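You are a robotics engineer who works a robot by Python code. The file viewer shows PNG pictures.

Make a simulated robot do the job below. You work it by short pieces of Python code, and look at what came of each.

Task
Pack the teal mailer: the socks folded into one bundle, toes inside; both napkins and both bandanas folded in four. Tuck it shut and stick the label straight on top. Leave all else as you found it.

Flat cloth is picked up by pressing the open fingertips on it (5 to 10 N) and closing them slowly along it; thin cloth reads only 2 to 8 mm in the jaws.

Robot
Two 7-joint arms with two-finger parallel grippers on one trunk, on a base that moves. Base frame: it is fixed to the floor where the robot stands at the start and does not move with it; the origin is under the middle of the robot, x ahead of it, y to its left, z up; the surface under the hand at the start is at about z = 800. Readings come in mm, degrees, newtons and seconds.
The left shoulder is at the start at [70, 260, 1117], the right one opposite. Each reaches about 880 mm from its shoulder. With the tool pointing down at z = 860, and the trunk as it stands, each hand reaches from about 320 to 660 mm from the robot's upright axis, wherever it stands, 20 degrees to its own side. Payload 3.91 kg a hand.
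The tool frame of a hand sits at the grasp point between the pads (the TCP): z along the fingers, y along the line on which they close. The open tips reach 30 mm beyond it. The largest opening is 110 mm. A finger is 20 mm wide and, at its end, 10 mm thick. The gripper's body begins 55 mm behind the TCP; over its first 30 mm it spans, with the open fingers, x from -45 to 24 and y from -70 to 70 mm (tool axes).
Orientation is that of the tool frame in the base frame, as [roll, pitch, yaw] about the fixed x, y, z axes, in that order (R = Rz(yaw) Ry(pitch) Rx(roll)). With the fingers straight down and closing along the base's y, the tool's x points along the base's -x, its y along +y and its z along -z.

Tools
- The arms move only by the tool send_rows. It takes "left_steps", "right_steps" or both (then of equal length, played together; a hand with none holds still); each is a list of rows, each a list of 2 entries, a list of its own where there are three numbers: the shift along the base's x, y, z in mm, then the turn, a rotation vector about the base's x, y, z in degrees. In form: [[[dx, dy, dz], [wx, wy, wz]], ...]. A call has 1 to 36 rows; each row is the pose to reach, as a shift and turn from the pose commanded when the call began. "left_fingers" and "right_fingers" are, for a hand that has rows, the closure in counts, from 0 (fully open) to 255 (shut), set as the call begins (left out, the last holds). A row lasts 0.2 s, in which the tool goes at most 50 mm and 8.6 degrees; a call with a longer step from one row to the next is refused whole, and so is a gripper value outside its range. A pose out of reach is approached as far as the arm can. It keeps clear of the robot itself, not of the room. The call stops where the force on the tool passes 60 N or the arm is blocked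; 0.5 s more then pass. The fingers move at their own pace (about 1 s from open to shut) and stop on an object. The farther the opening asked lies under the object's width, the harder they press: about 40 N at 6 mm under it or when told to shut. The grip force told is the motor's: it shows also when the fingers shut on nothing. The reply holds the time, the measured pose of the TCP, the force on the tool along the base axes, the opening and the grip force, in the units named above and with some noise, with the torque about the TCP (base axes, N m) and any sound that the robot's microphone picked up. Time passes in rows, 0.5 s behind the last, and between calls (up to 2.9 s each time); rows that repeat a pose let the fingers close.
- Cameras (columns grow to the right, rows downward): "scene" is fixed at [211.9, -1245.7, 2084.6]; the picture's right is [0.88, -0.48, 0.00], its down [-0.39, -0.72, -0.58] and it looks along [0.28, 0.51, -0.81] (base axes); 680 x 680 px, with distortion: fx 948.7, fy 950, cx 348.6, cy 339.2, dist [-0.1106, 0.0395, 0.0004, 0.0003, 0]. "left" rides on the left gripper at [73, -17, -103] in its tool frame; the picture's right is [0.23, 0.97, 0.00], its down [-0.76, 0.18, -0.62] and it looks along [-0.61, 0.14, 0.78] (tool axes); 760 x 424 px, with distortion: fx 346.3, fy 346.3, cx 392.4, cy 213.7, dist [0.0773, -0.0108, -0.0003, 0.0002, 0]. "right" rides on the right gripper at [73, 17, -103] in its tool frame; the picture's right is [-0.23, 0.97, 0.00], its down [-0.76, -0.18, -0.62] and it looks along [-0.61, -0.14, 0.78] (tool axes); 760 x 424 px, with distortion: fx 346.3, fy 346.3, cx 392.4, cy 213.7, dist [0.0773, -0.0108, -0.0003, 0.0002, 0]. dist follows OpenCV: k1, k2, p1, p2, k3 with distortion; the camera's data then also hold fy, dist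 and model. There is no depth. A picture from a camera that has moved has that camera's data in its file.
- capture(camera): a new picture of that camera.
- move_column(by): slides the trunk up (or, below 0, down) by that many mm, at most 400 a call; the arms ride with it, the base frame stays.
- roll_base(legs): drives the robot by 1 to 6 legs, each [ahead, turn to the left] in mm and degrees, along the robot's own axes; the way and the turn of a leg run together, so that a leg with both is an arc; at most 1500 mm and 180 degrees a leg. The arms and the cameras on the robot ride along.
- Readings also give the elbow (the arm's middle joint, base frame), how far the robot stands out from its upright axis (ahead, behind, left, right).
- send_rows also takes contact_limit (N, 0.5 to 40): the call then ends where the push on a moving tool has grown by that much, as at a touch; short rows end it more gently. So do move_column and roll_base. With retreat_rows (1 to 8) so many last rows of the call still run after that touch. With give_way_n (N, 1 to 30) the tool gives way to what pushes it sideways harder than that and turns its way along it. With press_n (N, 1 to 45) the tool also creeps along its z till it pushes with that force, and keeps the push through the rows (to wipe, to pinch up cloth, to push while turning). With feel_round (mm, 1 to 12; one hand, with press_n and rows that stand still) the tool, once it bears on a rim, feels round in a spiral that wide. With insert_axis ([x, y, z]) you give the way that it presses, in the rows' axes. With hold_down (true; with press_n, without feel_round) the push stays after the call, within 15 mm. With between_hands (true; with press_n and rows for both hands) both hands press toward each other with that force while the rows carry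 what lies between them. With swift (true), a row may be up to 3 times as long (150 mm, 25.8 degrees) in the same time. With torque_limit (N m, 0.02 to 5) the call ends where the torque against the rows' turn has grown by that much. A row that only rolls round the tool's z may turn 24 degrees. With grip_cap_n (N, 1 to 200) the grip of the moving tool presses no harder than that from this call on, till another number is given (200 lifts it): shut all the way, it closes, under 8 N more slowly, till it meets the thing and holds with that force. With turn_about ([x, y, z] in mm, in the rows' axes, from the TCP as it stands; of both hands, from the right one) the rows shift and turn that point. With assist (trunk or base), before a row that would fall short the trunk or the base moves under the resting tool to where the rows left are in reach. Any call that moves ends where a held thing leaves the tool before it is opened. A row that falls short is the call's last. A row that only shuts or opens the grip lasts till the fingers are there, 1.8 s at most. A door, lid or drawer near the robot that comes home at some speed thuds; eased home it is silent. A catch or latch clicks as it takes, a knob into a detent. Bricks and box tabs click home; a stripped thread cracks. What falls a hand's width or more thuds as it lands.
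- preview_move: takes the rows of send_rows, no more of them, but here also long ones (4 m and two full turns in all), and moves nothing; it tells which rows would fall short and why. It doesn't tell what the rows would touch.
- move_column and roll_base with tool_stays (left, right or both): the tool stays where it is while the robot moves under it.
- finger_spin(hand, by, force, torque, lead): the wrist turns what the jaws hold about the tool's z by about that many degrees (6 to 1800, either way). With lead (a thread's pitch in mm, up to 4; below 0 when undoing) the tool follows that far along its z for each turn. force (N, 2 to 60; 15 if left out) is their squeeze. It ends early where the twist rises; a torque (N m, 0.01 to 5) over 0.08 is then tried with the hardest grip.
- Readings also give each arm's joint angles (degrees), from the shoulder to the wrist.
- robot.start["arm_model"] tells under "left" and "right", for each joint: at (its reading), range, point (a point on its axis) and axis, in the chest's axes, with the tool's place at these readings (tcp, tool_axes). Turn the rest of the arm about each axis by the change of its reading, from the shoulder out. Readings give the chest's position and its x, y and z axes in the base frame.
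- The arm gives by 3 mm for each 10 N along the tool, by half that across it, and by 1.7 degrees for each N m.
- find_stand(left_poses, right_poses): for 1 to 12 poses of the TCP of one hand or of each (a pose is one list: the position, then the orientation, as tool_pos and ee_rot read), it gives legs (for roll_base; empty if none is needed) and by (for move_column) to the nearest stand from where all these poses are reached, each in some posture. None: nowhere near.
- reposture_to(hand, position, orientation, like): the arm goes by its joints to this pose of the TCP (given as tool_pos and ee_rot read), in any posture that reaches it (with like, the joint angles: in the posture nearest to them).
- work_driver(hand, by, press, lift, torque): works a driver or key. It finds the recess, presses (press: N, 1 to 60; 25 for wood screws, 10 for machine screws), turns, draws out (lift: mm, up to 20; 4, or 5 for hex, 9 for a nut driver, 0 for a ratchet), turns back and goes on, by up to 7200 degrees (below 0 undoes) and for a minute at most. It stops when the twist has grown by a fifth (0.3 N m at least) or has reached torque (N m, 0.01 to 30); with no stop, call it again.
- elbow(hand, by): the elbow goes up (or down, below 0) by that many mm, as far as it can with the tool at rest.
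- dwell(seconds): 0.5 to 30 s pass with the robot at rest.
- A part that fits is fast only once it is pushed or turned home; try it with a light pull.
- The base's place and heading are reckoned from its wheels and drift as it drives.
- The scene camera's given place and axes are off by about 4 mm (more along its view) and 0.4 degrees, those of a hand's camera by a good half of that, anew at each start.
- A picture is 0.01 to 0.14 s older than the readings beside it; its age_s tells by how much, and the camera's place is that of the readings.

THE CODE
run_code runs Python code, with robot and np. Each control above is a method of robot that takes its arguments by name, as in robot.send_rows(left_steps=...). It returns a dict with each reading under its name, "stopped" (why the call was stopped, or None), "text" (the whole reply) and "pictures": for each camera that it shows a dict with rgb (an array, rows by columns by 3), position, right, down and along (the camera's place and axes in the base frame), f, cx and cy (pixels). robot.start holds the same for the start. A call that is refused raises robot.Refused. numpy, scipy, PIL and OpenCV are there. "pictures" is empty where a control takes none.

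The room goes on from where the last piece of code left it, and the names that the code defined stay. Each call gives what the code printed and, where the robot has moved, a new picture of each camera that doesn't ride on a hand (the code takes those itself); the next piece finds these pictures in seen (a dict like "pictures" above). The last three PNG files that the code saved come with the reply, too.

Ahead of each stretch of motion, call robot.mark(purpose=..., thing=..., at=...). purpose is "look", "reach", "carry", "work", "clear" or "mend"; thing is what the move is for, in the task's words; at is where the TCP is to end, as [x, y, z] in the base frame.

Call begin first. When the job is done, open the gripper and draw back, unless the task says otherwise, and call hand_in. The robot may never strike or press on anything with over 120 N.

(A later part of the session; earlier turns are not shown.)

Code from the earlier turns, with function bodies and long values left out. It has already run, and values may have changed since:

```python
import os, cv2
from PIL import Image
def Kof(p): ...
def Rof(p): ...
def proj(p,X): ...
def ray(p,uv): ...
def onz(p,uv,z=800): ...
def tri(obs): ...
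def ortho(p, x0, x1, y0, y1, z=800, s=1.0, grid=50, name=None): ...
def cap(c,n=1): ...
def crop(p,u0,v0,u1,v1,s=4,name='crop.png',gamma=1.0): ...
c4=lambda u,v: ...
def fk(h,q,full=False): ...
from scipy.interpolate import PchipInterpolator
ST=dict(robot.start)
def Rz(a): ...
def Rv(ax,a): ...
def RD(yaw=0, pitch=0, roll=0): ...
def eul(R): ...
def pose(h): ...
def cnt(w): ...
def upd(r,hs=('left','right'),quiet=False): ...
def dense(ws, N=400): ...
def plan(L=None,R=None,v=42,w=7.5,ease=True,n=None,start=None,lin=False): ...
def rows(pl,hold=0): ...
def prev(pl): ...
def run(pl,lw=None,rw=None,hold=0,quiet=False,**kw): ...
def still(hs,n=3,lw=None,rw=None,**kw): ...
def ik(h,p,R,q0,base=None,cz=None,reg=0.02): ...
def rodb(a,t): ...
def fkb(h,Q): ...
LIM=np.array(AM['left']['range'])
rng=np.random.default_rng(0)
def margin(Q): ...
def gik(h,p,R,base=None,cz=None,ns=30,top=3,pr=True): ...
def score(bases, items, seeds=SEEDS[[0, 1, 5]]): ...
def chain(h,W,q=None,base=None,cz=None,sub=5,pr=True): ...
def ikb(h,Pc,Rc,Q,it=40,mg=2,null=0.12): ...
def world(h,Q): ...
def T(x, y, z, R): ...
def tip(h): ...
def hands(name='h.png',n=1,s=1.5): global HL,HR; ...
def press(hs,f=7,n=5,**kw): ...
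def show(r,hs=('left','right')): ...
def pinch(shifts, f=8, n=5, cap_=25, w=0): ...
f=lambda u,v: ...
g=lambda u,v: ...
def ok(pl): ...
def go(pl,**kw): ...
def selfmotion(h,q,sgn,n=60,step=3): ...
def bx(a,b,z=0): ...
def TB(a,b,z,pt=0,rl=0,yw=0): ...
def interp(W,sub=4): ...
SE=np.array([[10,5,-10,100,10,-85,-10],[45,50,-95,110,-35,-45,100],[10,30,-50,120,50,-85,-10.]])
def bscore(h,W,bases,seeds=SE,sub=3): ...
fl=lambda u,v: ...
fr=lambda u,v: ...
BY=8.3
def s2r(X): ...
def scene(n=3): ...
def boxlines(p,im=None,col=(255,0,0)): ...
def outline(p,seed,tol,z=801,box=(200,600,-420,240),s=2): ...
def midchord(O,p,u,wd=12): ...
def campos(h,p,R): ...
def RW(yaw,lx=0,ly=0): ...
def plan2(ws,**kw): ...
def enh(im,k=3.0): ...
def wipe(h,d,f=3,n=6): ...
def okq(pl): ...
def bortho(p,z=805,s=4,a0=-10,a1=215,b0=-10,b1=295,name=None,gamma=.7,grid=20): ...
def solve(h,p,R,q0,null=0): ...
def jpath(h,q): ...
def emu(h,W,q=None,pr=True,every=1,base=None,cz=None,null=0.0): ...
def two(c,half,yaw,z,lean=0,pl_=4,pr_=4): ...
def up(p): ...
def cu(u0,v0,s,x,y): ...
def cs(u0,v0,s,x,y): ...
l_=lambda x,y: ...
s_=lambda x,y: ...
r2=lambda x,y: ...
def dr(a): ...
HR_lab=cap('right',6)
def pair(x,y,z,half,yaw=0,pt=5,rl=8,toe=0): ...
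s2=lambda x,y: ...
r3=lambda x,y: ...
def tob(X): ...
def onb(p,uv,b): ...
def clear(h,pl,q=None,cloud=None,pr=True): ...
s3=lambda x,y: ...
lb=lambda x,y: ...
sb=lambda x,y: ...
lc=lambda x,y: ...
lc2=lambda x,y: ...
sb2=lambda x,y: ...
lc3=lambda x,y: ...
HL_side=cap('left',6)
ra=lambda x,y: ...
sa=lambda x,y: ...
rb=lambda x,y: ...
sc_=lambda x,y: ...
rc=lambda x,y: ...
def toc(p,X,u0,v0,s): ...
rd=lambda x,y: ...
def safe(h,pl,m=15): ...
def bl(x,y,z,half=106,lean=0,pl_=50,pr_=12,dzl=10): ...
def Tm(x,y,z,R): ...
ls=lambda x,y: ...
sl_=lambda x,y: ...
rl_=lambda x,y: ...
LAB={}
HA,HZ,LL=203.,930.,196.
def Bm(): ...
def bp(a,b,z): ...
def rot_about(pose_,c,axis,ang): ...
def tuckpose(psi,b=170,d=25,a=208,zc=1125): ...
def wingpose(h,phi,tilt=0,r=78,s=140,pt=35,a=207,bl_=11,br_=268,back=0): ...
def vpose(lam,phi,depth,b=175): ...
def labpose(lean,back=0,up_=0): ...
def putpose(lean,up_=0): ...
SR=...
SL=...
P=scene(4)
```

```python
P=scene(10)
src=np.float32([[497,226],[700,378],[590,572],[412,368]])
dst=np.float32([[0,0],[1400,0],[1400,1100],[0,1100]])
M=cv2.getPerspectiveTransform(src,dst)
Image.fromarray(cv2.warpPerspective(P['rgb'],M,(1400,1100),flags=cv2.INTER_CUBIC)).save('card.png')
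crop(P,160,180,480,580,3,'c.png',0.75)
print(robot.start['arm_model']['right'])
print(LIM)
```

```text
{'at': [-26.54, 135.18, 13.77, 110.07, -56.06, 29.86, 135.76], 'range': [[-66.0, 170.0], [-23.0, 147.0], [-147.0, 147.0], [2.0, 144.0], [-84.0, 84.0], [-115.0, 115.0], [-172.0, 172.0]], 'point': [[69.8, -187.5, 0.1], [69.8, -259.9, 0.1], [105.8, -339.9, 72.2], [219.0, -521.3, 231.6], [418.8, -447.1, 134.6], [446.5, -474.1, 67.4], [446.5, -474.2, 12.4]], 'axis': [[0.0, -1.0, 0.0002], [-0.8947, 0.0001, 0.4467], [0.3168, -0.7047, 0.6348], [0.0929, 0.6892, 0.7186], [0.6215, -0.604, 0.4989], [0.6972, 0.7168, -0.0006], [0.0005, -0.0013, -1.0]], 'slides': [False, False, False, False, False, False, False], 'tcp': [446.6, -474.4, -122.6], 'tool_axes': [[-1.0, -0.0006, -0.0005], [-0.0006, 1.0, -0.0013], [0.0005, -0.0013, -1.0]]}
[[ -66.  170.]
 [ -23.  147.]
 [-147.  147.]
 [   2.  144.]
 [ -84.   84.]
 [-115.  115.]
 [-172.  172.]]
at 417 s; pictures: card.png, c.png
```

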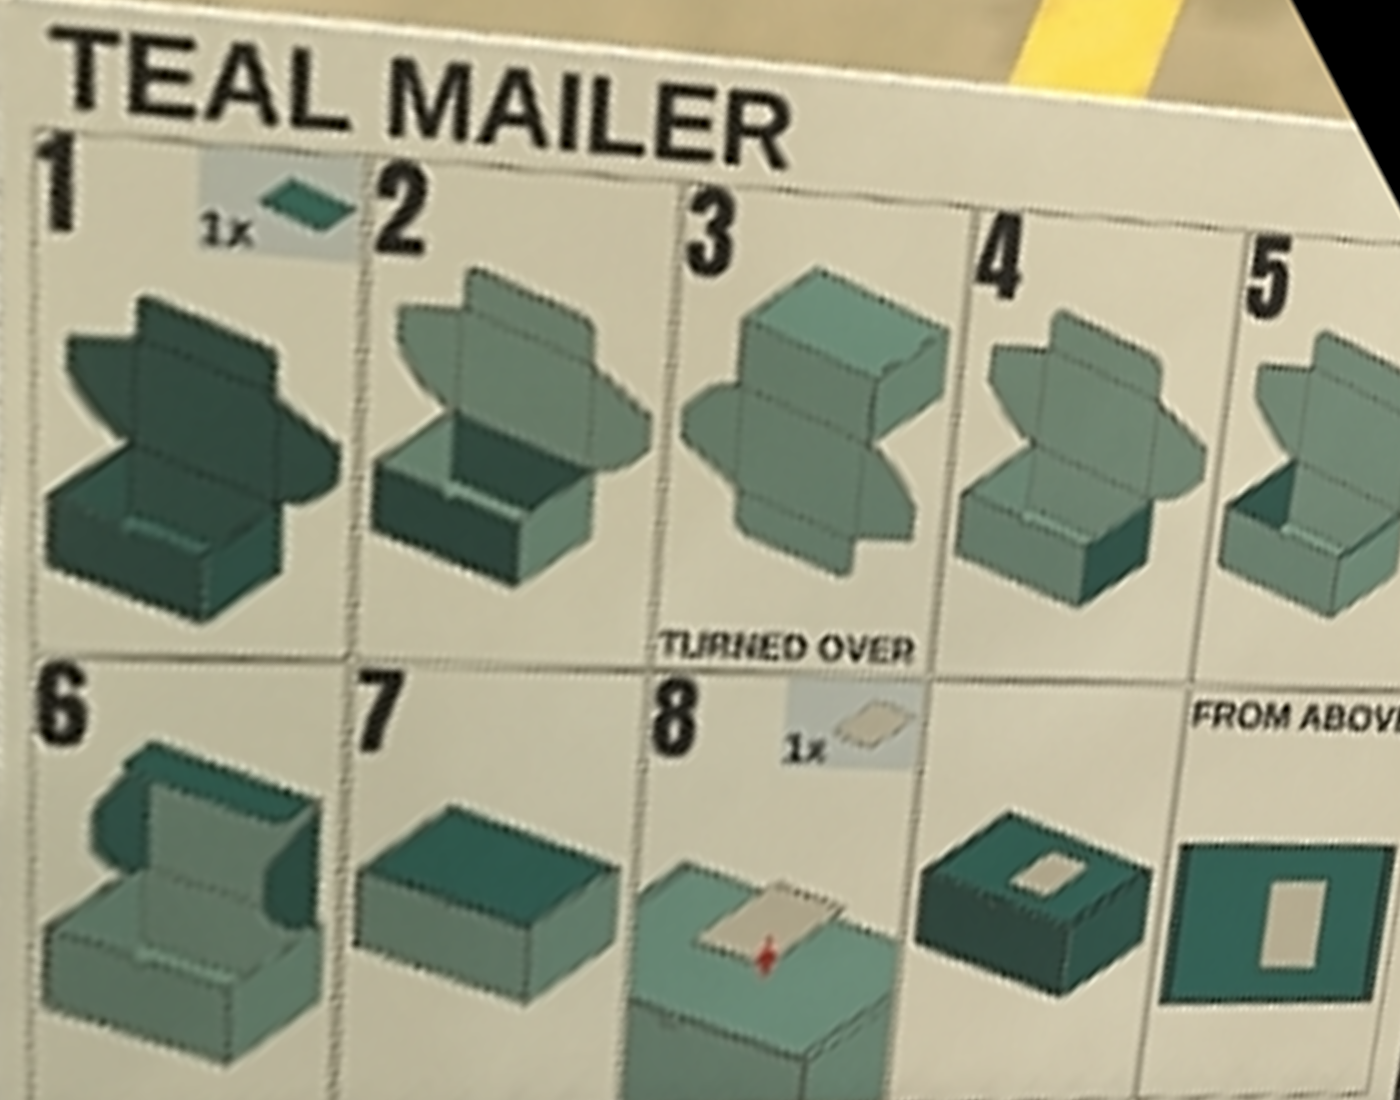

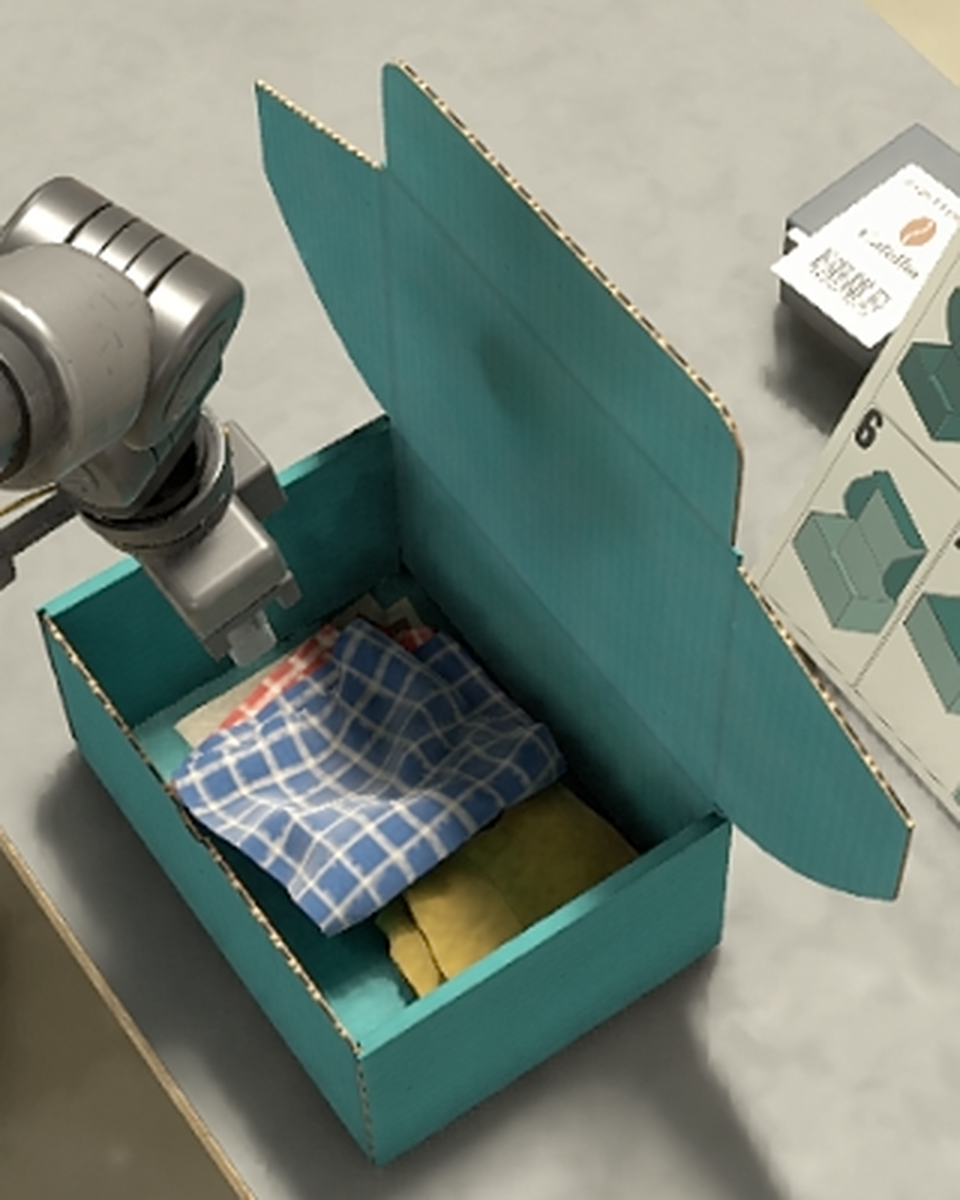

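```python
print(HA,HZ,LL,Bm().round(2))
def stand(a,b,hd=0): p=bx(a,b); return [p[0],p[1],BY+hd]
def wpath(h,pt,r=96,s=122,ph=96,tl=45):
    W=[wingpose(h,0,0,r,s,pt,back=70)]+[wingpose(h,x,0,r,s,pt) for x in np.linspace(0,ph,7)]+[wingpose(h,ph,x,r,s,pt) for x in np.linspace(0,tl,4)[1:]]+[wingpose(h,ph,tl,r,s,pt,back=55)]
    return W
import time
t0=time.time()
A0=[-560,-520,-480,-440,-400,-360,-320]; CZ=[1100,1180,1260,1340,1425]
for h,pt in (('left',28),('right',0),('right',15)):
    bs=[stand(a,140)+[cz] for a in A0 for cz in CZ]
    sc=bscore(h,wpath(h,pt),bs,sub=1).reshape(len(A0),len(CZ))
    print(h,pt); print(np.c_[A0,sc.round()].astype(int))
print(time.time()-t0)
```

```text
203.0 930.0 196.0 [[ 1.  -0.1  0. ]
 [ 0.1  1.   0. ]
 [ 0.   0.   1. ]]
left 28
[[-560  -13   -5   -2   -3   -3]
 [-520   -7   -6   -4   -1   11]
 [-480   -9   -8   -6   -4   -1]
 [-440  -11   -9   -8   -6   -8]
 [-400  -17  -18   -9  -11   -4]
 [-360  -17  -24  -19   -9   -8]
 [-320  -24  -20  -21  -12   -8]]
right 0
[[-560  -15  -12   -9   -1   -3]
 [-520  -12   -8   -6   -3   -1]
 [-480  -10   -9   -7   -5    2]
 [-440  -12  -11   -9   -5   -2]
 [-400  -14  -13   -8   -6   -3]
 [-360  -16  -15  -10   -7   -5]
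 [-320  -25  -18  -11   -9   -6]]
right 15
[[-560  -10   -9   -4   -2   -3]
 [-520   -9   -8   -4   -2    8]
 [-480  -11   -7   -6   -3   -1]
 [-440  -13   -9   -7   -5   -3]
 [-400  -16  -11   -9   -7   -4]
 [-360  -19  -17  -10   -8   -5]
 [-320  -26  -20  -20  -10   -7]]
0.9927370548248291
at 417 s; pictures: none, as the robot has not moved
```

```python
A0=[-600,-560,-520,-480,-440,-400,-360,-320]; CZ=[1180,1260,1340,1425]
def fmap(h,ps,names,b0=140,A0=A0,CZ=CZ):
    bs=[stand(a,b0)+[cz] for a in A0 for cz in CZ]; cols=[np.array(A0)[:,None]]
    out=[bscore(h,[p,p],bs,sub=1).reshape(len(A0),len(CZ)) for p in ps]
    print(h,' | '.join('%-15s'%n for n in names))
    for i,a in enumerate(A0): print(a,' | '.join(''.join('%4d'%x if x>0 else '   .' for x in o[i]) for o in out))
for pt in (0,28,45):
    fmap('left',[wingpose('left',0,0,96,122,pt,back=60),wingpose('left',0,0,96,122,pt),wingpose('left',50,0,96,122,pt),wingpose('left',96,0,96,122,pt),wingpose('left',96,25,96,122,pt),wingpose('left',96,45,96,122,pt)],['app%d'%pt,'0','50','96','t25','t45'])
```

```text
left app0            | 0               | 50              | 96              | t25             | t45            
-600    .   .   .   . |    .   .   .   . |    5   2   9  18 |    2   9   6  11 |    5   7  14  19 |   14  25  33  45
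-560    .   .   .   . |    .   .   .   . |    .   5  11  10 |    2  13  14  16 |    .   2   9  22 |    9  21  34  47
-520    2   3   2  10 |    5   2   6  20 |   10  16  18  19 |   12  12  13  14 |    .   .   5  19 |    4  17  29  42
-480    .   2  11  16 |    .   9  15  16 |   16  18  19  20 |    9   7   7  12 |    .   .   2  16 |    .  13  25  37
-440    3  13  17  18 |   11  16  18  20 |   18  19  20  21 |    2   .   2   4 |    .   .   .  13 |    .   9  20  31
-400   11  16  18  20 |   16  18  19  21 |   19  20  21  21 |    .   .   .   . |    .   .   .  11 |    .   4  14  26
-360   15  17  19  20 |   17  19  20  21 |   19  20  21  21 |    .   .   .   . |    .   .   .   9 |    .   .   9  19
-320   16  18  20  21 |   18  19  20  21 |   20  21  21  21 |    .   .   .   . |    .   .   .   8 |    .   .   4  18
left app28           | 0               | 50              | 96              | t25             | t45            
-600    .   .   .   . |    .   .   .   . |   26  28  30  34 |   12  13  15  19 |   15  25  37  45 |   26  27  31  27
-560    .   .   .   . |    .   .   .   . |   26  28  30  34 |    3   3   9  21 |    9  20  30  40 |   19  23  29  29
-520    .   6   5  13 |    5   9   8  21 |   26  28  30  33 |    .   .   4  16 |    4  15  25  34 |   12  19  27  29
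-480    5  15  21  24 |   16  22  26  25 |   26  28  30  33 |    .   .   .  12 |    .   9  20  28 |    4  17  26  29
-440   17  24  27  29 |   24  27  29  32 |   25  27  29  33 |    .   .   .   9 |    .   4  14  22 |    2  15  25  29
-400   23  25  27  30 |   26  27  29  32 |   22  21  23  30 |    .   .   .   6 |    .   2   8  16 |    .  10  24  28
-360   23  25  27  30 |   26  27  29  32 |   13  12  15  21 |    .   .   .   3 |    .   .   2  14 |    .   6  20  28
-320   22  24  26  29 |   25  27  29  32 |    5   3   6  14 |    .   .   .   . |    .   .   .   2 |    .   3  17  29
left app45           | 0               | 50              | 96              | t25             | t45            
-600    .   .   .   . |    .   .   .   . |   33  37  42  50 |    8  17  27  34 |   24  29  28  29 |   25  27  26  20
-560    .   .   .   . |    .   .   .   . |   32  36  42  50 |    2  11  22  33 |   18  22  24  30 |   23  27  28  22
-520    7  10  11   . |   13  16  15   . |   32  36  42  50 |    .   6  17  29 |   11  16  21  28 |   21  26  27  25
-480   15  21  24  23 |   25  29  30  26 |   30  31  34  41 |    .   .  12  24 |    4   8  18  26 |   17  25  27  25
-440   25  30  34  35 |   32  34  36  38 |   21  22  25  33 |    .   .   8  20 |    2   .  16  25 |   12  24  27  25
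-400   29  31  33  36 |   31  33  36  39 |   13  13  17  25 |    .   .   3  16 |    .   .  16  24 |    7  20  27  26
-360   28  30  33  36 |   31  33  36  40 |    4   5  10  18 |    .   .   .  11 |    .   .  12  24 |    3  17  28  26
-320   27  29  32  36 |   30  33  36  40 |    .   .   2  12 |    .   .   .   6 |    .   .   8  24 |    2  14  29  26
at 417 s; pictures: none, as the robot has not moved
```

```python
def manifold(h,pose_,base,cz,ns=300):
    o=np.array([base[0],base[1],cz]); Rb=Rz(base[2]); pc=Rb.T@(pose_[0]-o); Rc=Rb.T@pose_[1]
    Q=rng.uniform(LIM[:,0],LIM[:,1],(ns,7))
    Q,e,pts=ikb(h,pc[None],Rc[None],Q,60,mg=0.5,null=0); Q=Q[e<1]; el=pts[e<1,3]
    return Q,el
def showman(h,pose_,base,cz,name=''):
    Q,el=manifold(h,pose_,base,cz); o=np.argsort(Q[:,2]); last=None
    print('--',name)
    for i in o:
        if last is None or np.abs(Q[i]-last).max()>25:
            print('   ',Q[i].round().astype(int),'el',el[i].round().astype(int)); last=Q[i]
b_=stand(-440,140)
for nm,p in (('0',wingpose('left',0,0,96,122,35)),('50',wingpose('left',50,0,96,122,35)),('96',wingpose('left',96,0,96,122,35)),('t25',wingpose('left',96,25,96,122,35)),('t45',wingpose('left',96,45,96,122,35))):
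    showman('left',p,b_,1425,nm)
```

```text
-- 0
    [  96   26 -146   65   -4   44   69] el [419 410  10]
    [  89   30 -123   61  -33   41   49] el [411 426 -21]
    [ 81  30 -98  53 -59  33  29] el [409 421 -59]
    [ 73  26 -72  41 -78  17  12] el [411 399 -92]
    [ 86   4 136  35  83   9 139] el [443 311 -45]
-- 50
    [ 104   32 -146  110   -8  -20  114] el [398 445  53]
    [  91   42 -121  109  -27  -22  105] el [370 493 -13]
    [ 75  46 -95 108 -42 -24  99] el [345 510 -76]
    [ 58  44 -68 107 -57 -29  92] el [ 322  504 -145]
    [ 44  37 -43 105 -73 -35  87] el [ 303  474 -210]
    [  26    4  -19  104   83 -114  -97] el [ 261  278 -328]
    [  21   -8    0  108   51 -107  -85] el [ 236  206 -337]
    [  21  -18   15  109   21 -105  -72] el [ 228  150 -327]
    [100 -22 136 106  66 -32 145] el [426 135  40]
-- 96
    [ 107   -6 -146  112  -46  -34 -151] el [436 203  83]
    [  92    9 -120  110  -72  -41 -161] el [448 292  -1]
    [  54   19  -95  109   83 -108   15] el [ 366  352 -219]
    [  42   20  -76  111   56 -103   25] el [ 321  359 -267]
    [  33   18  -60  113   30 -101   36] el [ 283  350 -301]
    [  26   13  -44  113    3 -100   48] el [ 252  326 -326]
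    [  21    6  -30  113  -25 -101   60] el [ 231  287 -343]
    [  19   -2  -17  112  -51 -102   71] el [ 221  239 -348]
    [  19  -12   -3  109  -77 -106   80] el [ 220  179 -339]
-- t25
    [  76   11 -145  114   26  -98  123] el [ 427  313 -117]
    [  70   18 -128  114   -7  -97  137] el [ 408  352 -146]
    [  62   21 -112  114  -34  -98  150] el [ 385  368 -182]
    [  53   21  -96  112  -60 -100  161] el [ 357  369 -223]
    [ 13  11 -69 110  83 -49 -11] el [ 168  305 -364]
    [ -3  -1 -42 112  58 -41 -20] el [  74  230 -378]
    [-13 -21 -18 114  33 -35 -31] el [  20  118 -348]
-- t45
    [  63    2 -146   96  -20 -113  171] el [ 397  253 -193]
    [ 15  14 -87  87  83 -25  22] el [ 166  324 -362]
    [  1  10 -62  92  64 -12  13] el [  89  302 -377]
    [-12  -1 -36  95  39  -2   1] el [  16  237 -375]
    [-19 -16 -12  97  13   3 -12] el [ -19  149 -352]
at 417 s; pictures: none, as the robot has not moved
```

```python
print(SE.round())
def wpath(h,pt,r=104,s=132,ph=95,tl=40,pt0=None,pt1=None):
    pt0=pt if pt0 is None else pt0; pt1=pt if pt1 is None else pt1
    W=[wingpose(h,0,0,r,s,pt0,back=55)]+[wingpose(h,ph*u,0,r,s,pt0+(pt-pt0)*u) for u in np.linspace(0,1,10)]+[wingpose(h,ph,tl*u,r,s,pt+(pt1-pt)*u) for u in np.linspace(0,1,7)[1:]]+[wingpose(h,ph,tl,r,s,pt1,back=45)]
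    return W
A0=[-560,-520,-480,-440,-400,-360,-320,-280]; B0=[-60,40,140,240]
for h,pt,pt1,tl in (('left',18,18,40),('left',0,18,40),('left',0,0,40),('left',0,-15,40),('right',0,0,40),('right',0,-15,40),('right',-10,-20,40)):
    print(h,pt,pt1)
    o=[]
    for hd in (-20,0,20):
        bs=[stand(a,b,hd)+[1425] for a in A0 for b in B0]
        o.append(bscore(h,wpath(h,pt,pt1=pt1,tl=tl),bs,sub=1).reshape(len(A0),len(B0)))
    for i,a in enumerate(A0): print(a,' | '.join(''.join('%4d'%x if x>0 else '   .' for x in oo[i]) for oo in o))
```

```text
[[ 10.   5. -10. 100.  10. -85. -10.]
 [ 45.  50. -95. 110. -35. -45. 100.]
 [ 10.  30. -50. 120.  50. -85. -10.]]
left 18 18
-560    3   .   .   5 |    .   .   .   . |    .   .   .   .
-520    .   .   .   2 |    .  10   6   5 |    .   .   .   .
-480    .   .   .   . |    3   2   .   . |    .   .   .   .
-440    .   .   .   . |    .   .   .   . |    .   .   2   .
-400    .   .   .   . |    .   .   .   . |    .   .   2   2
-360    .   .   .   . |    .   .   .   . |    .   .   .   .
-320    .   .   .   . |    .   .   .   . |    .   .   .   .
-280    .   .   .   . |    .   .   .   . |    .   .   .   .
left 0 18
-560    .   .   .   8 |    .   .   .   . |    .   .   .   .
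-520    .   .   .   . |    .   2   .   . |    .   .   .   .
-480    .   .   .   . |    .   .   .   . |    .   .   .   .
-440    .   .   .   . |    .   .   .   . |    .   .   .   .
-400    .   .   .   . |    .   .   .   . |    .   .   .   .
-360    .   .   .   . |    .   .   .   . |    .   .   .   .
-320    .   .   .   . |    .   .   .   . |    .   .   .   .
-280    .   .   .   . |    .   .   .   . |    .   .   .   .
left 0 0
-560    .   .   .  10 |    .   .   .   . |    .   .   .   .
-520    .   .   .   3 |    .   2   .   . |    .   .   .   .
-480    .   .   .   . |    .   .   .   5 |    .   .   .   .
-440    .   .   .   . |    .   .   .   . |    .   .   .   .
-400    .   .   .   . |    .   .   .   . |    .   .   .   4
-360    .   .   .   . |    .   .   .   . |    .   .   .   2
-320    .   .   .   . |    .   .   .   . |    .   .   .   .
-280    .   .   .   . |    .   .   .   . |    .   .   .   .
left 0 -15
-560    .   .   .   9 |    .   .   .   . |    .   .   .   .
-520    .   .   .   2 |    .   2   .   . |    .   .   .   .
-480    .   .   .   . |    .   .   .   2 |    .   .   .   .
-440    .   .   .   . |    .   .   .   . |    .   .   .   .
-400    .   .   .   . |    .   .   .   . |    .   .   .   3
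-360    .   .   .   . |    .   .   .   . |    .   .   .   .
-320    .   .   .   . |    .   .   .   . |    .   .   .   .
-280    .   .   .   . |    .   .   .   . |    .   .   .   .
right 0 0
-560    .   .   .   . |    .   .   .   . |    .  10   .   .
-520    .   .   .   . |    .   .   .   2 |   11   3   .   .
-480    .   .   .   . |    .   4   .   . |   10   .   .   .
-440    .   .   .   . |   14   .   .   . |    6   .   .   .
-400    .   4   .   . |    9   .   .   . |    2   .   .   .
-360   16   2   .   . |    4   .   .   . |    .   .   .   .
-320   10   .   .   . |    .   .   .   . |    .   .   .   .
-280    5   .   .   . |    .   .   .   . |    .   .   .   .
right 0 -15
-560    .   .   .   . |    .   .   .   . |    .   9   .   .
-520    .   .   .   . |    .   .   .   2 |   11   2   .   .
-480    .   .   .   . |    .   2   .   . |   10   .   .   .
-440    .   .   .   . |   15   .   .   . |    8   .   .   .
-400    .   3   .   . |   12   .   .   . |    3   .   .   .
-360   17   .   .   . |    6   .   .   . |    .   .   .   .
-320   12   .   .   . |    .   .   .   . |    .   .   .   .
-280    6   .   .   . |    .   .   .   . |    .   .   .   .
right -10 -20
-560    .   .   .   . |    .   .   .   . |    .   9   .   .
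-520    .   .   .   . |    .   .   .   . |    8   2   .   .
-480    .   .   .   . |    2   3   .   . |    8   .   .   .
-440    .   .   .   . |   12   .   .   . |    6   .   .   .
-400    .   .   .   . |   13   .   .   . |    4   .   .   .
-360   14   .   .   . |    8   .   .   . |    .   .   .   .
-320   12   .   .   . |    2   .   .   . |    .   .   .   .
-280    7   .   .   . |    .   .   .   . |    .   .   .   .
at 417 s; pictures: none, as the robot has not moved
```

```python
FL=np.diag([-1.,-1,1])
def flip(W): return [(p,R@FL) for p,R in W]
SE2=np.r_[SE,[[45,50,-95,110,-35,-45,-100],[80,40,-120,90,-30,20,-130],[80,40,-120,90,-30,20,50]]]
A0=[-560,-520,-480,-440,-400,-360,-320,-280]; B0=[-60,40,140,240]
for h,pt,pt1,tl in (('left',28,28,42),('left',18,18,40),('left',0,18,40),('left',0,0,40),('right',0,0,40),('right',18,18,40)):
    print(h,pt,pt1)
    o=[]
    for hd in (-20,0,20):
        bs=[stand(a,b,hd)+[1425] for a in A0 for b in B0]
        o.append(bscore(h,flip(wpath(h,pt,pt1=pt1,tl=tl)),bs,seeds=SE2,sub=1).reshape(len(A0),len(B0)))
    for i,a in enumerate(A0): print(a,' | '.join(''.join('%4d'%x if x>0 else '   .' for x in oo[i]) for oo in o))
```

```text
left 28 28
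-560    .   .   .   2 |    .   .   .   . |    .   .   .   .
-520    .   .   .   . |    .   2   3   . |    .   .   .   .
-480    .   .   .   . |    .   .   .   3 |    .   .   .   .
-440    .   .   .   . |    .   .   .   . |    .   .   .   .
-400    .   .   .   . |    .   .   .   . |    .   .   .   2
-360    .   .   .   . |    .   .   .   . |    .   .   .   .
-320    .   .   .   . |    .   .   .   . |    .   .   .   .
-280    .   .   .   . |    .   .   .   . |    .   .   .   .
left 18 18
-560    .   .   2   3 |    .   .   .   . |    .   .   .   .
-520    .   .   .   2 |    .   .   2   2 |    .   .   .   .
-480    .   .   .   4 |    2   .   .   2 |    .   .   .   .
-440    .   .   .   . |    .   .   .   8 |    .   .   2   .
-400    .   .   .   . |    .   .   .   . |    .   .   8   .
-360    .   .   .   . |    .   .   .   . |    .   .   .   8
-320    .   .   .   . |    .   .   .   . |    .   .   .   .
-280    .   .   .   . |    .   .   .   . |    .   .   .   .
left 0 18
-560    .   .   7   7 |    .   .   .   . |    .   .   .   .
-520    .   .   .   . |    .   .   .   . |    .   .   .   .
-480    .   .   .   4 |    .   .   4   2 |    .   .   .   .
-440    .   .   .   . |    .   .   .  12 |    .   .   .   .
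-400    .   .   .   . |    .   .   .   4 |    .   .   4   .
-360    .   .   .   . |    .   .   .   . |    .   .   .   8
-320    .   .   .   . |    .   .   .   . |    .   .   .   .
-280    .   .   .   . |    .   .   .   . |    .   .   .   .
left 0 0
-560    .   8   9   8 |    .   .   .   . |    .   .   .   .
-520    6   4   .  13 |    .   .   .   . |    .   .   .   .
-480    3   .   .   7 |    .   6   9  10 |    .   .   .   .
-440    .   .   .   3 |    .   2   2   3 |    .   .   .   .
-400    .   .   .   . |    .   .   .   6 |    .   .   4   2
-360    .   .   .   . |    .   .   .   . |    .   .   .   6
-320    .   .   .   . |    .   .   .   . |    .   .   .  10
-280    .   .   .   . |    .   .   .   . |    .   .   .   .
right 0 0
-560    .   .   .   . |    .   .   .   . |    .   8   9   8
-520    .   .   .   . |    .   .   .   . |    9  13   .   4
-480    .   .   .   . |    .  10   9   6 |   10   8   .   .
-440    .   .   .   . |   13   3   2   2 |    6   3   .   .
-400    .   3   4   . |    9   5   .   . |    2   .   .   .
-360   12   6   .   . |    4   .   .   . |    .   .   .   .
-320   11  10   .   . |    2   .   .   . |    .   .   .   .
-280    6   .   .   . |    .   .   .   . |    .   .   .   .
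right 18 18
-560    .   .   .   . |    .   .   .   . |    .   3   2   .
-520    .   .   .   . |    .   2   2   . |    .   2   .   .
-480    .   .   .   . |    .   2   .   . |    6   4   .   .
-440    .   .   .   . |    5   8   .   . |    7   .   .   .
-400    .   .   8   . |   13   .   .   . |    4   .   .   .
-360    4   8   .   . |    8   .   .   . |    .   .   .   .
-320   13   .   .   . |    .   .   .   . |    .   .   .   .
-280    7   .   .   . |    .   .   .   . |    .   .   .   .
at 417 s; pictures: none, as the robot has not moved
```

```python
def track(h,W,base,cz,q0s):
    o=np.array([base[0],base[1],cz]); Rb=Rz(base[2]); Q=np.array(q0s,float); out=[]
    for i,(p,R) in enumerate(W):
        Q,e,pts=ikb(h,(Rb.T@(p-o))[None],(Rb.T@R)[None],Q,40 if i==0 else 15)
        out.append(np.c_[Q,e,pts[:,3]])
    return np.array(out)
for a0 in (-520,-440):
    W=flip(wpath('left',18))
    o=track('left',W,stand(a0,140),1425,[[80,40,-120,90,-30,20,-130]])
    print(a0); print(o[:,0].round().astype(int))
```

```text
-520
[[  93    7 -145   24  -43   64 -135    0  448  291   -9]
 [  85    4 -145   17  -40   64 -133    2  445  271  -56]
 [  90   14 -124   39  -52   39 -131    0  443  328  -18]
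 [  90   22 -114   55  -54   23 -118    0  431  375  -12]
 [  90   26 -110   67  -54   12 -103    0  422  401  -11]
 [  90   28 -108   76  -54    4  -88    0  418  412  -11]
 [  90   28 -108   82  -55   -3  -73    0  419  410   -9]
 [  91   26 -109   86  -56   -8  -57    0  424  397   -5]
 [  92   22 -111   88  -58  -11  -41    0  432  374    2]
 [  93   17 -114   87  -60  -12  -26    0  440  343    9]
 [  94   11 -116   85  -62  -11  -11    0  446  307   16]
 [  93   13 -117   93  -61  -23   -6    0  445  317    3]
 [  89   13 -117   99  -62  -36   -1    0  444  321  -18]
 [  85   14 -117  102  -63  -49    2    0  441  322  -49]
 [  78   15 -114  103  -65  -62    2    0  432  328  -92]
 [  69   19 -110  103  -52  -76  -15    0  409  353 -142]
 [  72   14 -127  102  -32  -82  -17    0  420  327 -132]
 [  65   20 -115  111  -38  -91  -24    0  396  363 -165]]
-440
[[  99   27 -121   66  -55   31 -134    0  417  408   41]
 [  93   25 -120   63  -52   28 -134    0  425  394    4]
 [  92   30 -114   74  -53   18 -121    0  411  428    0]
 [  91   34 -111   84  -53    9 -107    0  399  449   -3]
 [  91   36 -109   92  -53    1  -93    0  393  459   -6]
 [  91   36 -109   98  -54   -6  -77    0  393  459   -6]
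 [  91   34 -110  103  -55  -12  -61    0  400  448   -3]
 [  93   30 -112  106  -57  -17  -44    0  411  426    5]
 [  95   25 -115  108  -59  -19  -26    0  425  395   16]
 [  96   19 -118  107  -61  -19  -10    0  436  356   27]
 [  98   12 -120  105  -62  -17    6    0  444  314   37]
 [  96   11 -122  111  -64  -29   13    0  446  306   24]
 [  94    8 -126  115  -67  -41   23    0  449  286    6]
 [  91    2 -131  117  -73  -51   36    0  449  251  -16]
 [  87   -7 -140  116  -82  -58   56    0  441  194  -43]
 [  83  -10 -145  113  -82  -63   60   16  435  180  -68]
 [  80  -12 -145  109  -82  -66   63   46  426  165  -89]
 [  82   -8 -145  117  -82  -69   61   57  435  191  -77]]
at 417 s; pictures: none, as the robot has not moved
```

```python
def trackb(h,W,bases,cz,q0):
    Q=np.array([q0],float); out=[]
    for i,((p,R),base) in enumerate(zip(W,bases)):
        o=np.array([base[0],base[1],cz]); Rb=Rz(base[2])
        Q,e,pts=ikb(h,(Rb.T@(p-o))[None],(Rb.T@R)[None],Q,40 if i==0 else 15)
        out.append(np.r_[Q[0],e[0],pts[0,3]])
    return np.array(out)
def test(h,a0,a1,pt,fl_,b0=140,tl=42,pr=False,r=100,s=128,**kw):
    W=wpath(h,pt,r=r,s=s,tl=tl,**kw); 
    if fl_: W=flip(W)
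    W=W[:11]+[W[10]]*3+W[11:]
    bs=[stand(a0,b0)]*11+[stand(a0+(a1-a0)*u,b0) for u in (1/3,2/3,1)]+[stand(a1,b0)]*(len(W)-14)
    o=trackb(h,W,bs,1425,[85,30,-115,70,-50,25,-130 if fl_ else 50])
    if pr: print(o.round().astype(int))
    return 'e%3.0f m%3.0f q6 %4.0f q4 %3.0f q7 %4.0f'%(o[:,7].max(),margin(o[:,:7]).min(),o[:,5].min(),o[:,3].min(),o[:,6].max())
for pt in (0,20,28):
  for a0,a1 in ((-480,-480),(-520,-520),(-470,-600),(-470,-660)):
    print(pt,a0,a1,'|',test('left',a0,a1,pt,0),'| flip',test('left',a0,a1,pt,1))
```

```text
0 -480 -480 | e  5 m  2 q6  -88 q4  38 q7  170 | flip e  0 m  7 q6  -68 q4  40 q7   41
0 -520 -520 | e 26 m  2 q6  -84 q4  15 q7  165 | flip e 29 m  2 q6  -64 q4  21 q7    9
0 -470 -600 | e 26 m  2 q6  -69 q4  39 q7  162 | flip e 29 m  2 q6  -61 q4  41 q7  -14
0 -470 -660 | e 70 m  2 q6  -58 q4  10 q7  162 | flip e 69 m  2 q6  -53 q4  12 q7  -14
20 -480 -480 | e 13 m  2 q6 -100 q4  42 q7  170 | flip e 45 m  2 q6  -71 q4  45 q7   64
20 -520 -520 | e  2 m  2 q6  -93 q4  17 q7  168 | flip e  2 m  2 q6  -94 q4  17 q7    1
20 -470 -600 | e  3 m  2 q6  -77 q4  48 q7  170 | flip e  0 m 16 q6  -79 q4  50 q7   -1
20 -470 -660 | e  3 m  2 q6  -66 q4  22 q7  170 | flip e  0 m 14 q6  -67 q4  24 q7   -1
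28 -480 -480 | e 13 m  2 q6 -108 q4  42 q7  170 | flip e 97 m  2 q6  -73 q4  44 q7   63
28 -520 -520 | e  0 m  2 q6 -101 q4  21 q7  168 | flip e  0 m  3 q6 -103 q4  22 q7    4
28 -470 -600 | e 11 m  2 q6  -71 q4  47 q7  170 | flip e  0 m  7 q6  -75 q4  49 q7    5
28 -470 -660 | e 11 m  2 q6  -62 q4  40 q7  170 | flip e  0 m 20 q6  -65 q4  43 q7    5
at 417 s; pictures: none, as the robot has not moved
```

```python
PT=22
def rdy(h,x=420,y=270,z=1135):
    b=ST['robot x, y, heading']; sg=1 if h=='right' else -1
    p=np.array([b[0],b[1],0])+Rz(b[2])@np.array([x,-sg*y,z]); return Tm(*p,RD(b[2]+sg*90,PT)@FL)
rr=rdy('right'); rl=rdy('left')
pR=pose('right'); pL=pose('left')
def rollpath(p0,p1,turn,mids,n):
    # slerp of the tool axis plus a given total roll about it
    z0,z1=p0[1][:,2],p1[1][:,2]; ax=np.cross(z0,z1); an=np.degrees(np.arcsin(np.linalg.norm(ax))); ax/=np.linalg.norm(ax)
    Rr=(Rv(ax,an)@p0[1]).T@p1[1]; ro=np.degrees(np.arctan2(Rr[1,0],Rr[0,0]))
    ro=ro+360*np.round((turn-ro)/360); pts=np.array([p0[0]]+mids+[p1[0]]); f=PchipInterpolator(np.linspace(0,1,len(pts)),pts)
    return [(f(u),Rv(ax,an*u)@p0[1]@Rz(ro*u)) for u in np.linspace(0,1,n+1)[1:]],ro
WR,ro1=rollpath(pR,rr,-260,[np.array([395,-500,1100.]),np.array([405,-420,1150.])],8)
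WL,ro2=rollpath(pL,rl,195,[np.array([390,250,1060.]),np.array([410,220,1130.])],8)
print(ro1,ro2)
pl=plan(L=WL,R=WR,w=8.3); print(len(pl['left']),okq(pl))
for h in pl: emu(h,pl[h],every=6); clear(h,pl)
```

```text
-258.72756302108354 193.24458925074114
33 row 31, 32, 33 (row 31: joint 7 at its end (1 is at the shoulder)
1 [  70   66 -114  119  -37  -23   51    0  245  510 1352]
7 [  80   67 -113  124  -46  -17   22    0  246  515 1382]
13 [  88   67 -112  127  -53  -10   -8    0  253  514 1406]
19 [  94   64 -110  128  -58   -3  -38    0  267  506 1427]
25 [  98   62 -108  127  -59    2  -71    0  281  497 1442]
31 [ 100   60 -108  126  -60    7 -105    0  291  490 1452]
33 [ 100   59 -108  125  -60    8 -114    0  294  488 1454]
left clear fore,wrist,neck,body,cam [601. 567. 561. 530. 510.] err 0.0
1 [  66   73  -93  111  -58  -19  108    0  193 -695 1366]
7 [  74   75  -91  119  -67  -13   68    0  189 -699 1389]
13 [  80   73  -89  124  -72   -6   27    0  201 -696 1401]
19 [  84   68  -88  127  -75    0  -12    0  232 -683 1409]
25 [  85   64  -87  127  -74    3  -56    0  258 -670 1411]
31 [  86   61  -87  126  -71    6 -103    0  276 -659 1411]
33 [  85   60  -87  125  -71    7 -115    0  279 -657 1410]
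right clear fore,wrist,neck,body,cam [135. 114. 113.  65.  65.] err 0.0
at 417 s; pictures: scene
```

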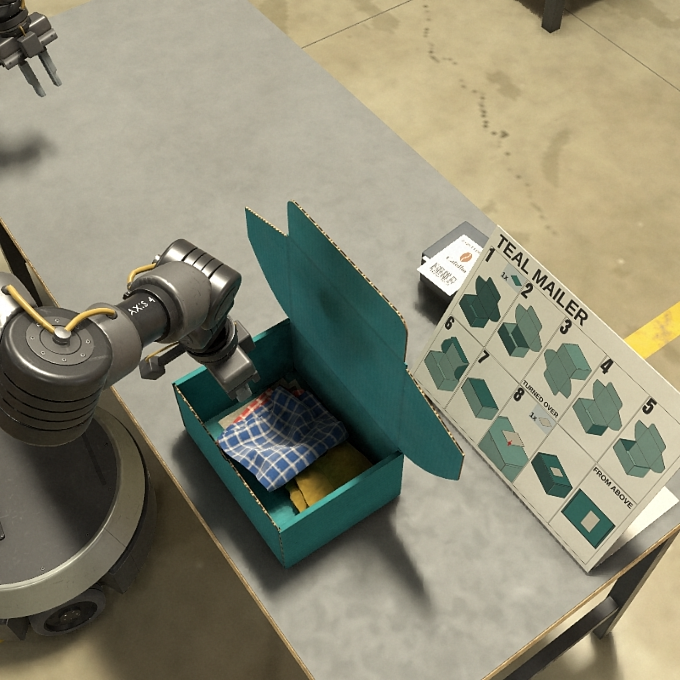

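```python
print(robot.preview_move(**rows(pl))['text'])
def here(W,base):
    b=ST['robot x, y, heading']; Rm=Rz(b[2]-base[2]); return [(Rm@(p-[base[0],base[1],0])+[b[0],b[1],0],Rm@R) for p,R in W]
def pv(h,W,full=False):
    t=robot.preview_move(**rows({h:W}))['text']
    return 'OK' if 'every row is in reach' in t else (t if full else t[t.find('row'):][:150].replace('\n',' '))
def wp2(h,pt,r=100,s=128,ph=95,tl=42,pt0=None,pt1=None):
    pt0=pt if pt0 is None else pt0; pt1=pt if pt1 is None else pt1
    return [wingpose(h,0,0,r,s,pt0,back=55)]+[wingpose(h,ph*u,0,r,s,pt0+(pt-pt0)*u) for u in np.linspace(0,1,7)],[wingpose(h,ph,tl*u,r,s,pt+(pt1-pt)*u) for u in np.linspace(0,1,5)]+[wingpose(h,ph,tl,r,s,pt1,back=45)]
def pvw(h,a0,a1,pt,fl_,b0=140,**kw):
    A,B=wp2(h,pt,**kw)
    if fl_: A,B=flip(A),flip(B)
    A=here(A,stand(a0,b0));B=here(B,stand(a1,b0))
    tr={('left',0):15,('left',1):195,('right',0):-80,('right',1):-260}[(h,fl_)]
    pre,_=rollpath(pose(h),A[0],tr,[],4)
    return pv(h,pre+A[1:]+B)   # rows: 4 pre, 5..11 swing, 12..16 tilt, 17 back
for pt in (0,22,40):
  for a0,a1 in ((-300,-300),(-400,-400),(-480,-480),(-470,-620)):
    for fl_ in (0,1): print(pt,a0,a1,fl_,'|',pvw('left',a0,a1,pt,fl_))
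```

```text
left hand would fall short: row 31, 32, 33 (row 31: joint 7 at its end (1 is at the shoulder); short by 1.0 mm and 89.0 degrees; another posture of the arm reaches the last pose; with assist the robot looks for a place from which the rows are in reach)
right hand would fall short: row 23, 24, 25, 26, 27, 28, 29, 30, 31, 32, 33 (row 23: joint 7 at its end (1 is at the shoulder); short by 3.0 mm and 163.0 degrees; another posture of the arm reaches the last pose; with assist the robot looks for a place from which the rows are in reach)
0 -300 -300 0 | row 10, 11, 12, 13, 14, 15, 16, 17 (row 10: joint 5, 7 at its end (1 is at the shoulder); short by 7.0 mm and 4.0 degrees; another posture of the arm 
0 -300 -300 1 | row 4, 5, 6, 15, 16, 17 (row 4: joint 5, 7 at its end (1 is at the shoulder); short by 17.0 mm and 85.0 degrees; another posture of the arm reaches th
0 -400 -400 0 | row 13, 14, 15, 16, 17 (row 13: joint 5, 7 at its end (1 is at the shoulder); short by 33.0 mm and 11.0 degrees; another posture of the arm reaches th
0 -400 -400 1 | row 4, 5, 6, 17 (row 4: joint 5, 7 at its end (1 is at the shoulder); short by 16.0 mm and 64.0 degrees; another posture of the arm reaches the last p
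0 -480 -480 0 | OK
0 -480 -480 1 | row 4, 5, 6 (row 4: joint 5, 7 at its end (1 is at the shoulder); short by 11.0 mm and 40.0 degrees; another posture of the arm reaches the last pose;
0 -470 -620 0 | row 12 (row 12: joint 3 at its end (1 is at the shoulder); short by 35.0 mm and 0.0 degrees; another posture of the arm reaches the last pose; with as
0 -470 -620 1 | row 4, 5, 6, 12 (row 4: joint 5, 7 at its end (1 is at the shoulder); short by 12.0 mm and 44.0 degrees; another posture of the arm reaches the last p
22 -300 -300 0 | row 10, 11, 12, 13, 14, 15, 16, 17 (row 10: joint 7 at its end (1 is at the shoulder); short by 22.0 mm and 11.0 degrees; another posture of the arm r
22 -300 -300 1 | row 4, 5, 6, 14, 15, 16, 17 (row 4: joint 5, 7 at its end (1 is at the shoulder); short by 12.0 mm and 63.0 degrees; another posture of the arm reache
22 -400 -400 0 | row 11, 12, 13, 14, 15, 16, 17 (row 11: joint 5, 7 at its end (1 is at the shoulder); short by 24.0 mm and 12.0 degrees; another posture of the arm re
22 -400 -400 1 | row 4, 5, 6, 15, 16, 17 (row 4: joint 5, 7 at its end (1 is at the shoulder); short by 10.0 mm and 44.0 degrees; another posture of the arm reaches th
22 -480 -480 0 | row 13, 14, 15 (row 13: joint 5, 7 at its end (1 is at the shoulder); short by 22.0 mm and 7.0 degrees; another posture of the arm reaches the last po
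22 -480 -480 1 | row 4, 5, 6, 16, 17 (row 4: joint 5, 7 at its end (1 is at the shoulder); short by 3.0 mm and 11.0 degrees; another posture of the arm reaches the las
22 -470 -620 0 | OK
22 -470 -620 1 | row 4, 5, 6 (row 4: joint 5, 7 at its end (1 is at the shoulder); short by 4.0 mm and 18.0 degrees; another posture of the arm reaches the last pose; 
40 -300 -300 0 | row 10, 11, 12, 13, 14, 15, 16, 17 (row 10: joint 3, 7 at its end (1 is at the shoulder); short by 21.0 mm and 10.0 degrees; another posture of the ar
40 -300 -300 1 | row 4, 5, 6, 10, 11, 12, 13, 14, 15, 16, 17 (row 4: joint 5, 7 at its end (1 is at the shoulder); short by 8.0 mm and 44.0 degrees; another posture of
40 -400 -400 0 | row 11, 12, 13, 14, 15, 16, 17 (row 11: joint 5, 7 at its end (1 is at the shoulder); short by 33.0 mm and 16.0 degrees; another posture of the arm re
40 -400 -400 1 | row 4, 5, 6, 13, 14, 15, 16, 17 (row 4: joint 5, 7 at its end (1 is at the shoulder); short by 5.0 mm and 25.0 degrees; another posture of the arm rea
40 -480 -480 0 | row 11, 12, 13, 14, 17 (row 11: joint 5, 7 at its end (1 is at the shoulder); short by 7.0 mm and 4.0 degrees; another posture of the arm reaches the 
40 -480 -480 1 | row 4, 5, 6, 14, 15, 16, 17 (row 4: joint 7 at its end (1 is at the shoulder); short by 8.0 mm and 28.0 degrees; another posture of the arm reaches th
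40 -470 -620 0 | row 11 (row 11: joint 5, 7 at its end (1 is at the shoulder); short by 11.0 mm and 5.0 degrees; another posture of the arm reaches the last pose; with
40 -470 -620 1 | row 4, 5, 6, 16 (row 4: joint 7 at its end (1 is at the shoulder); short by 5.0 mm and 18.0 degrees; another posture of the arm reaches the last pose;
at 417 s; pictures: scene
```

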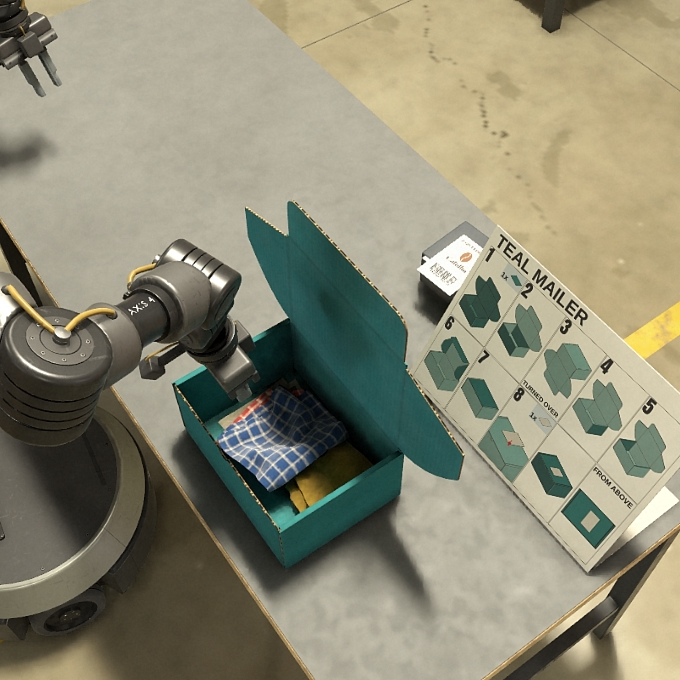

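```python
import re
def short(t):
    if t=='OK': return 'OK'
    m=re.search(r'row ([\d, ]+) \(row \d+: (.*?)(?: \(1 is|;)',t); s=re.search(r'short by ([\d.]+) mm and ([\d.]+)',t)
    return '%s %s %s/%s'%(m.group(1).replace(' ',''),m.group(2).replace(' at its end','').replace('joint ','j')[:12],s.group(1)[:-2],s.group(2)[:-2]) if m and s else t[:60]
t0=time.time()
for h,pt in (('left',20),('right',0),('right',10)):
  for a0 in (-480,-500,-520,-540):
    print(h,pt,a0,' | '.join('%-26s'%short(pvw(h,a0,a0,pt,0,b0=b0,r=102,s=130,tl=40,ph=94)) for b0 in (100,140,180,220)))
print(time.time()-t0, ST['clock'])
```

```text
left 20 -480 13,14,15,16,17 j5, 7 23/7  | 13,14,15 j5, 7 14/4        | OK                         | 16 j3, 7 8/2              
left 20 -500 14,15 j5, 7 32/9           | OK                         | OK                         | 16 j3, 7 9/3              
left 20 -520 OK                         | OK                         | 5 j3 28/0                  | 4,5,17 j3 12/1            
left 20 -540 4,5 j3 12/1                | 4,5 j3 16/1                | 4,5 j3 23/1                | 4,5,6,17 j3 32/1          
right 0 -480 17 j5, 7 20/0              | 17 j5, 7 32/0              | 15,16,17 j5, 7 33/10       | 14,15,16,17 j5, 7 8/2     
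right 0 -500 17 j5, 7 7/0               | 17 j5, 7 19/0              | 17 j5, 7 28/0              | 5,17 j3 44/0              
right 0 -520 4,5,6 j3 13/3              | 4,5,6,17 j3 14/3           | 4,5,6,17 j3 18/3           | 4,5,6,17 j3 25/4          
right 0 -540 4,5,6 j3 35/7              | 4,5,6 j3 36/7              | 4,5,6 j3 38/7              | 4,5,6,7 j3 47/8           
right 10 -480 OK                         | 14,15 j5, 7 22/7           | 14,15,16,17 j5, 7 32/10    | 13,14,15,16,17 j5, 7 4/1  
right 10 -500 OK                         | OK                         | OK                         | 14,15 j5, 7 9/3           
right 10 -520 4,5 j3 6/1                 | 5 j3 46/0                  | 5 j3 37/0                  | 4,5 j3 3/0                
right 10 -540 4,5,6 j3 28/6              | 4,5,6 j3 25/5              | 4,5,6 j3 25/5              | 4,5,6 j3 27/5             
7.3111042976379395 417.3
at 417 s; pictures: scene
```

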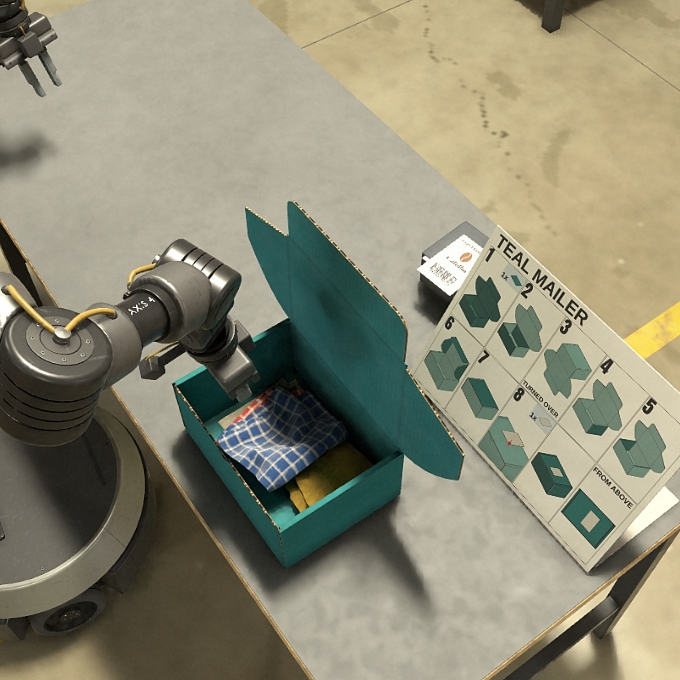

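```python
def tool_az(t,lean,b):
    return Tm(*bp(t[0],b,t[1]),Rv(Bm()[:,1],-lean)@RD(BY+90))
def crease(lam): return np.array([HA-LL*np.cos(np.radians(lam)),HZ+LL*np.sin(np.radians(lam))])
def foldpose(lam,psi,w,lean,rho=45,b=180,off=0):
    th=180-lam+psi; c=crease(lam)+rho*dr(th)+(6.5+off)*dr(th-90)   # centre of the near fingertip
    ax=dr(-90+lean); y=dr(lean); t=c+5*ax+(5+w/2)*y
    return tool_az(t,lean,b)
def fargap(lam,psi,w,lean,rho=45):
    th=180-lam+psi; c=crease(lam)+rho*dr(th)+6.5*dr(th-90); ax=dr(-90+lean); y=dr(lean); f=c+5*ax+(5+w)*y
    return (f-np.array([HA,HZ]))@dr(90-lam)-1.5
for psi in (0,20,40,60,80,95,106): print(psi,[round(fargap(50,psi,w,5)) for w in (54,60,70)])
def tpath(w=56,b=180):
    F=[foldpose(50,0,w,8,b=b,off=25)]+[foldpose(50,p,w,8-4*p/106,b=b) for p in (0,35,70,106)]
    F+=[foldpose(l,106,w,4+50-l,b=b) for l in (40,30,18)]
    F+=[tool_az([20,925],30,b)]
    return F
for a0 in (-490,-500,-510):
    A,B=wp2('right',10,r=102,s=130,tl=40,ph=94); W=here(A+B+tpath(),stand(a0,150))
    pre,_=rollpath(pose('right'),W[0],-80,[],3)
    print(a0,len(pre+W[1:]),short(pv('right',pre+W[1:])))
o=trackb('right',A+B+interp([B[-1]]+tpath(),2)[1:],[stand(-500,150)]*40,1425,[85,30,-115,70,-50,25,50]); print(o.round().astype(int))
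```

```text
0 [50, 55, 64]
20 [35, 40, 48]
40 [20, 25, 33]
60 [8, 13, 21]
80 [1, 6, 14]
95 [-1, 3, 12]
106 [-1, 4, 12]
-490 25 13,14,17,18,19,20,21,22,23 j5, 7 9/3
-500 25 17,18,19,20,21,22,23 the arm woul 135/68
-510 25 17,18,19,20 the arm woul 140/70
[[  96    7 -136   36  -57   47   41    0  448 -285   20]
 [  90    5 -138   31  -52   47   43    0  449 -271  -21]
 [  91   16 -118   51  -60   24   58    0  442 -335   -5]
 [  92   21 -114   67  -59   13   81    0  434 -367    1]
 [  93   22 -113   77  -59    5  104    0  432 -374    6]
 [  93   20 -113   82  -60    0  126    0  435 -362    9]
 [  93   16 -112   83  -64   -3  146    0  442 -336    8]
 [  90   11 -107   79  -70   -6  162    0  447 -304   -6]
 [  90   11 -107   79  -70   -6  162    0  447 -304   -7]
 [  84   15 -101   92  -73  -26  170    0  440 -330  -46]
 [  69   18  -88   99  -82  -50  170    2  416 -348 -130]
 [  42   18  -59  102  -82  -79  145    0  329 -351 -262]
 [  61   24 -107  106  -20  -80  130    0  377 -385 -184]
 [  54   27  -99  115  -21  -88  123    0  353 -404 -208]
 [  18  -15   -6  109  -40 -101   -1    0  213 -159 -337]
 [  41  -21   -5   81  -30 -113  -48   37  326 -122 -243]
 [  39  -21   -5   83  -30 -113  -48   38  316 -122 -254]
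 [  37  -21   -6   86  -31 -113  -48   39  305 -122 -264]
 [  35  -21   -6   87  -31 -113  -47   39  296 -121 -272]
 [  33  -21   -6   88  -32 -113  -47   39  287 -121 -279]
 [  29  -14  -18   92  -11 -113  -57   36  275 -158 -303]
 [  31  -10  -28   90    9 -113  -68   30  285 -178 -302]
 [  31  -15  -17   86  -11 -113  -57   19  285 -154 -295]
 [  34  -14  -20   81   -4 -113  -62    7  299 -157 -284]
 [  32  -11  -28   86    6 -111  -66    0  290 -175 -297]
 [  30   -7  -35   90   11 -107  -65    0  276 -196 -312]
 [  27   -3  -40   94   13 -103  -63    0  265 -217 -323]
 [  26    0  -46   96   14  -98  -58    0  256 -241 -330]
 [  26    6  -55   98   15  -91  -50    0  255 -271 -331]
 [  30   11  -68   98   16  -86  -38    0  270 -304 -320]
 [  27   10  -64   96   13  -85  -39    0  254 -296 -330]
 [  24    8  -60   95   10  -84  -40    0  239 -287 -339]]
at 417 s; pictures: scene
```

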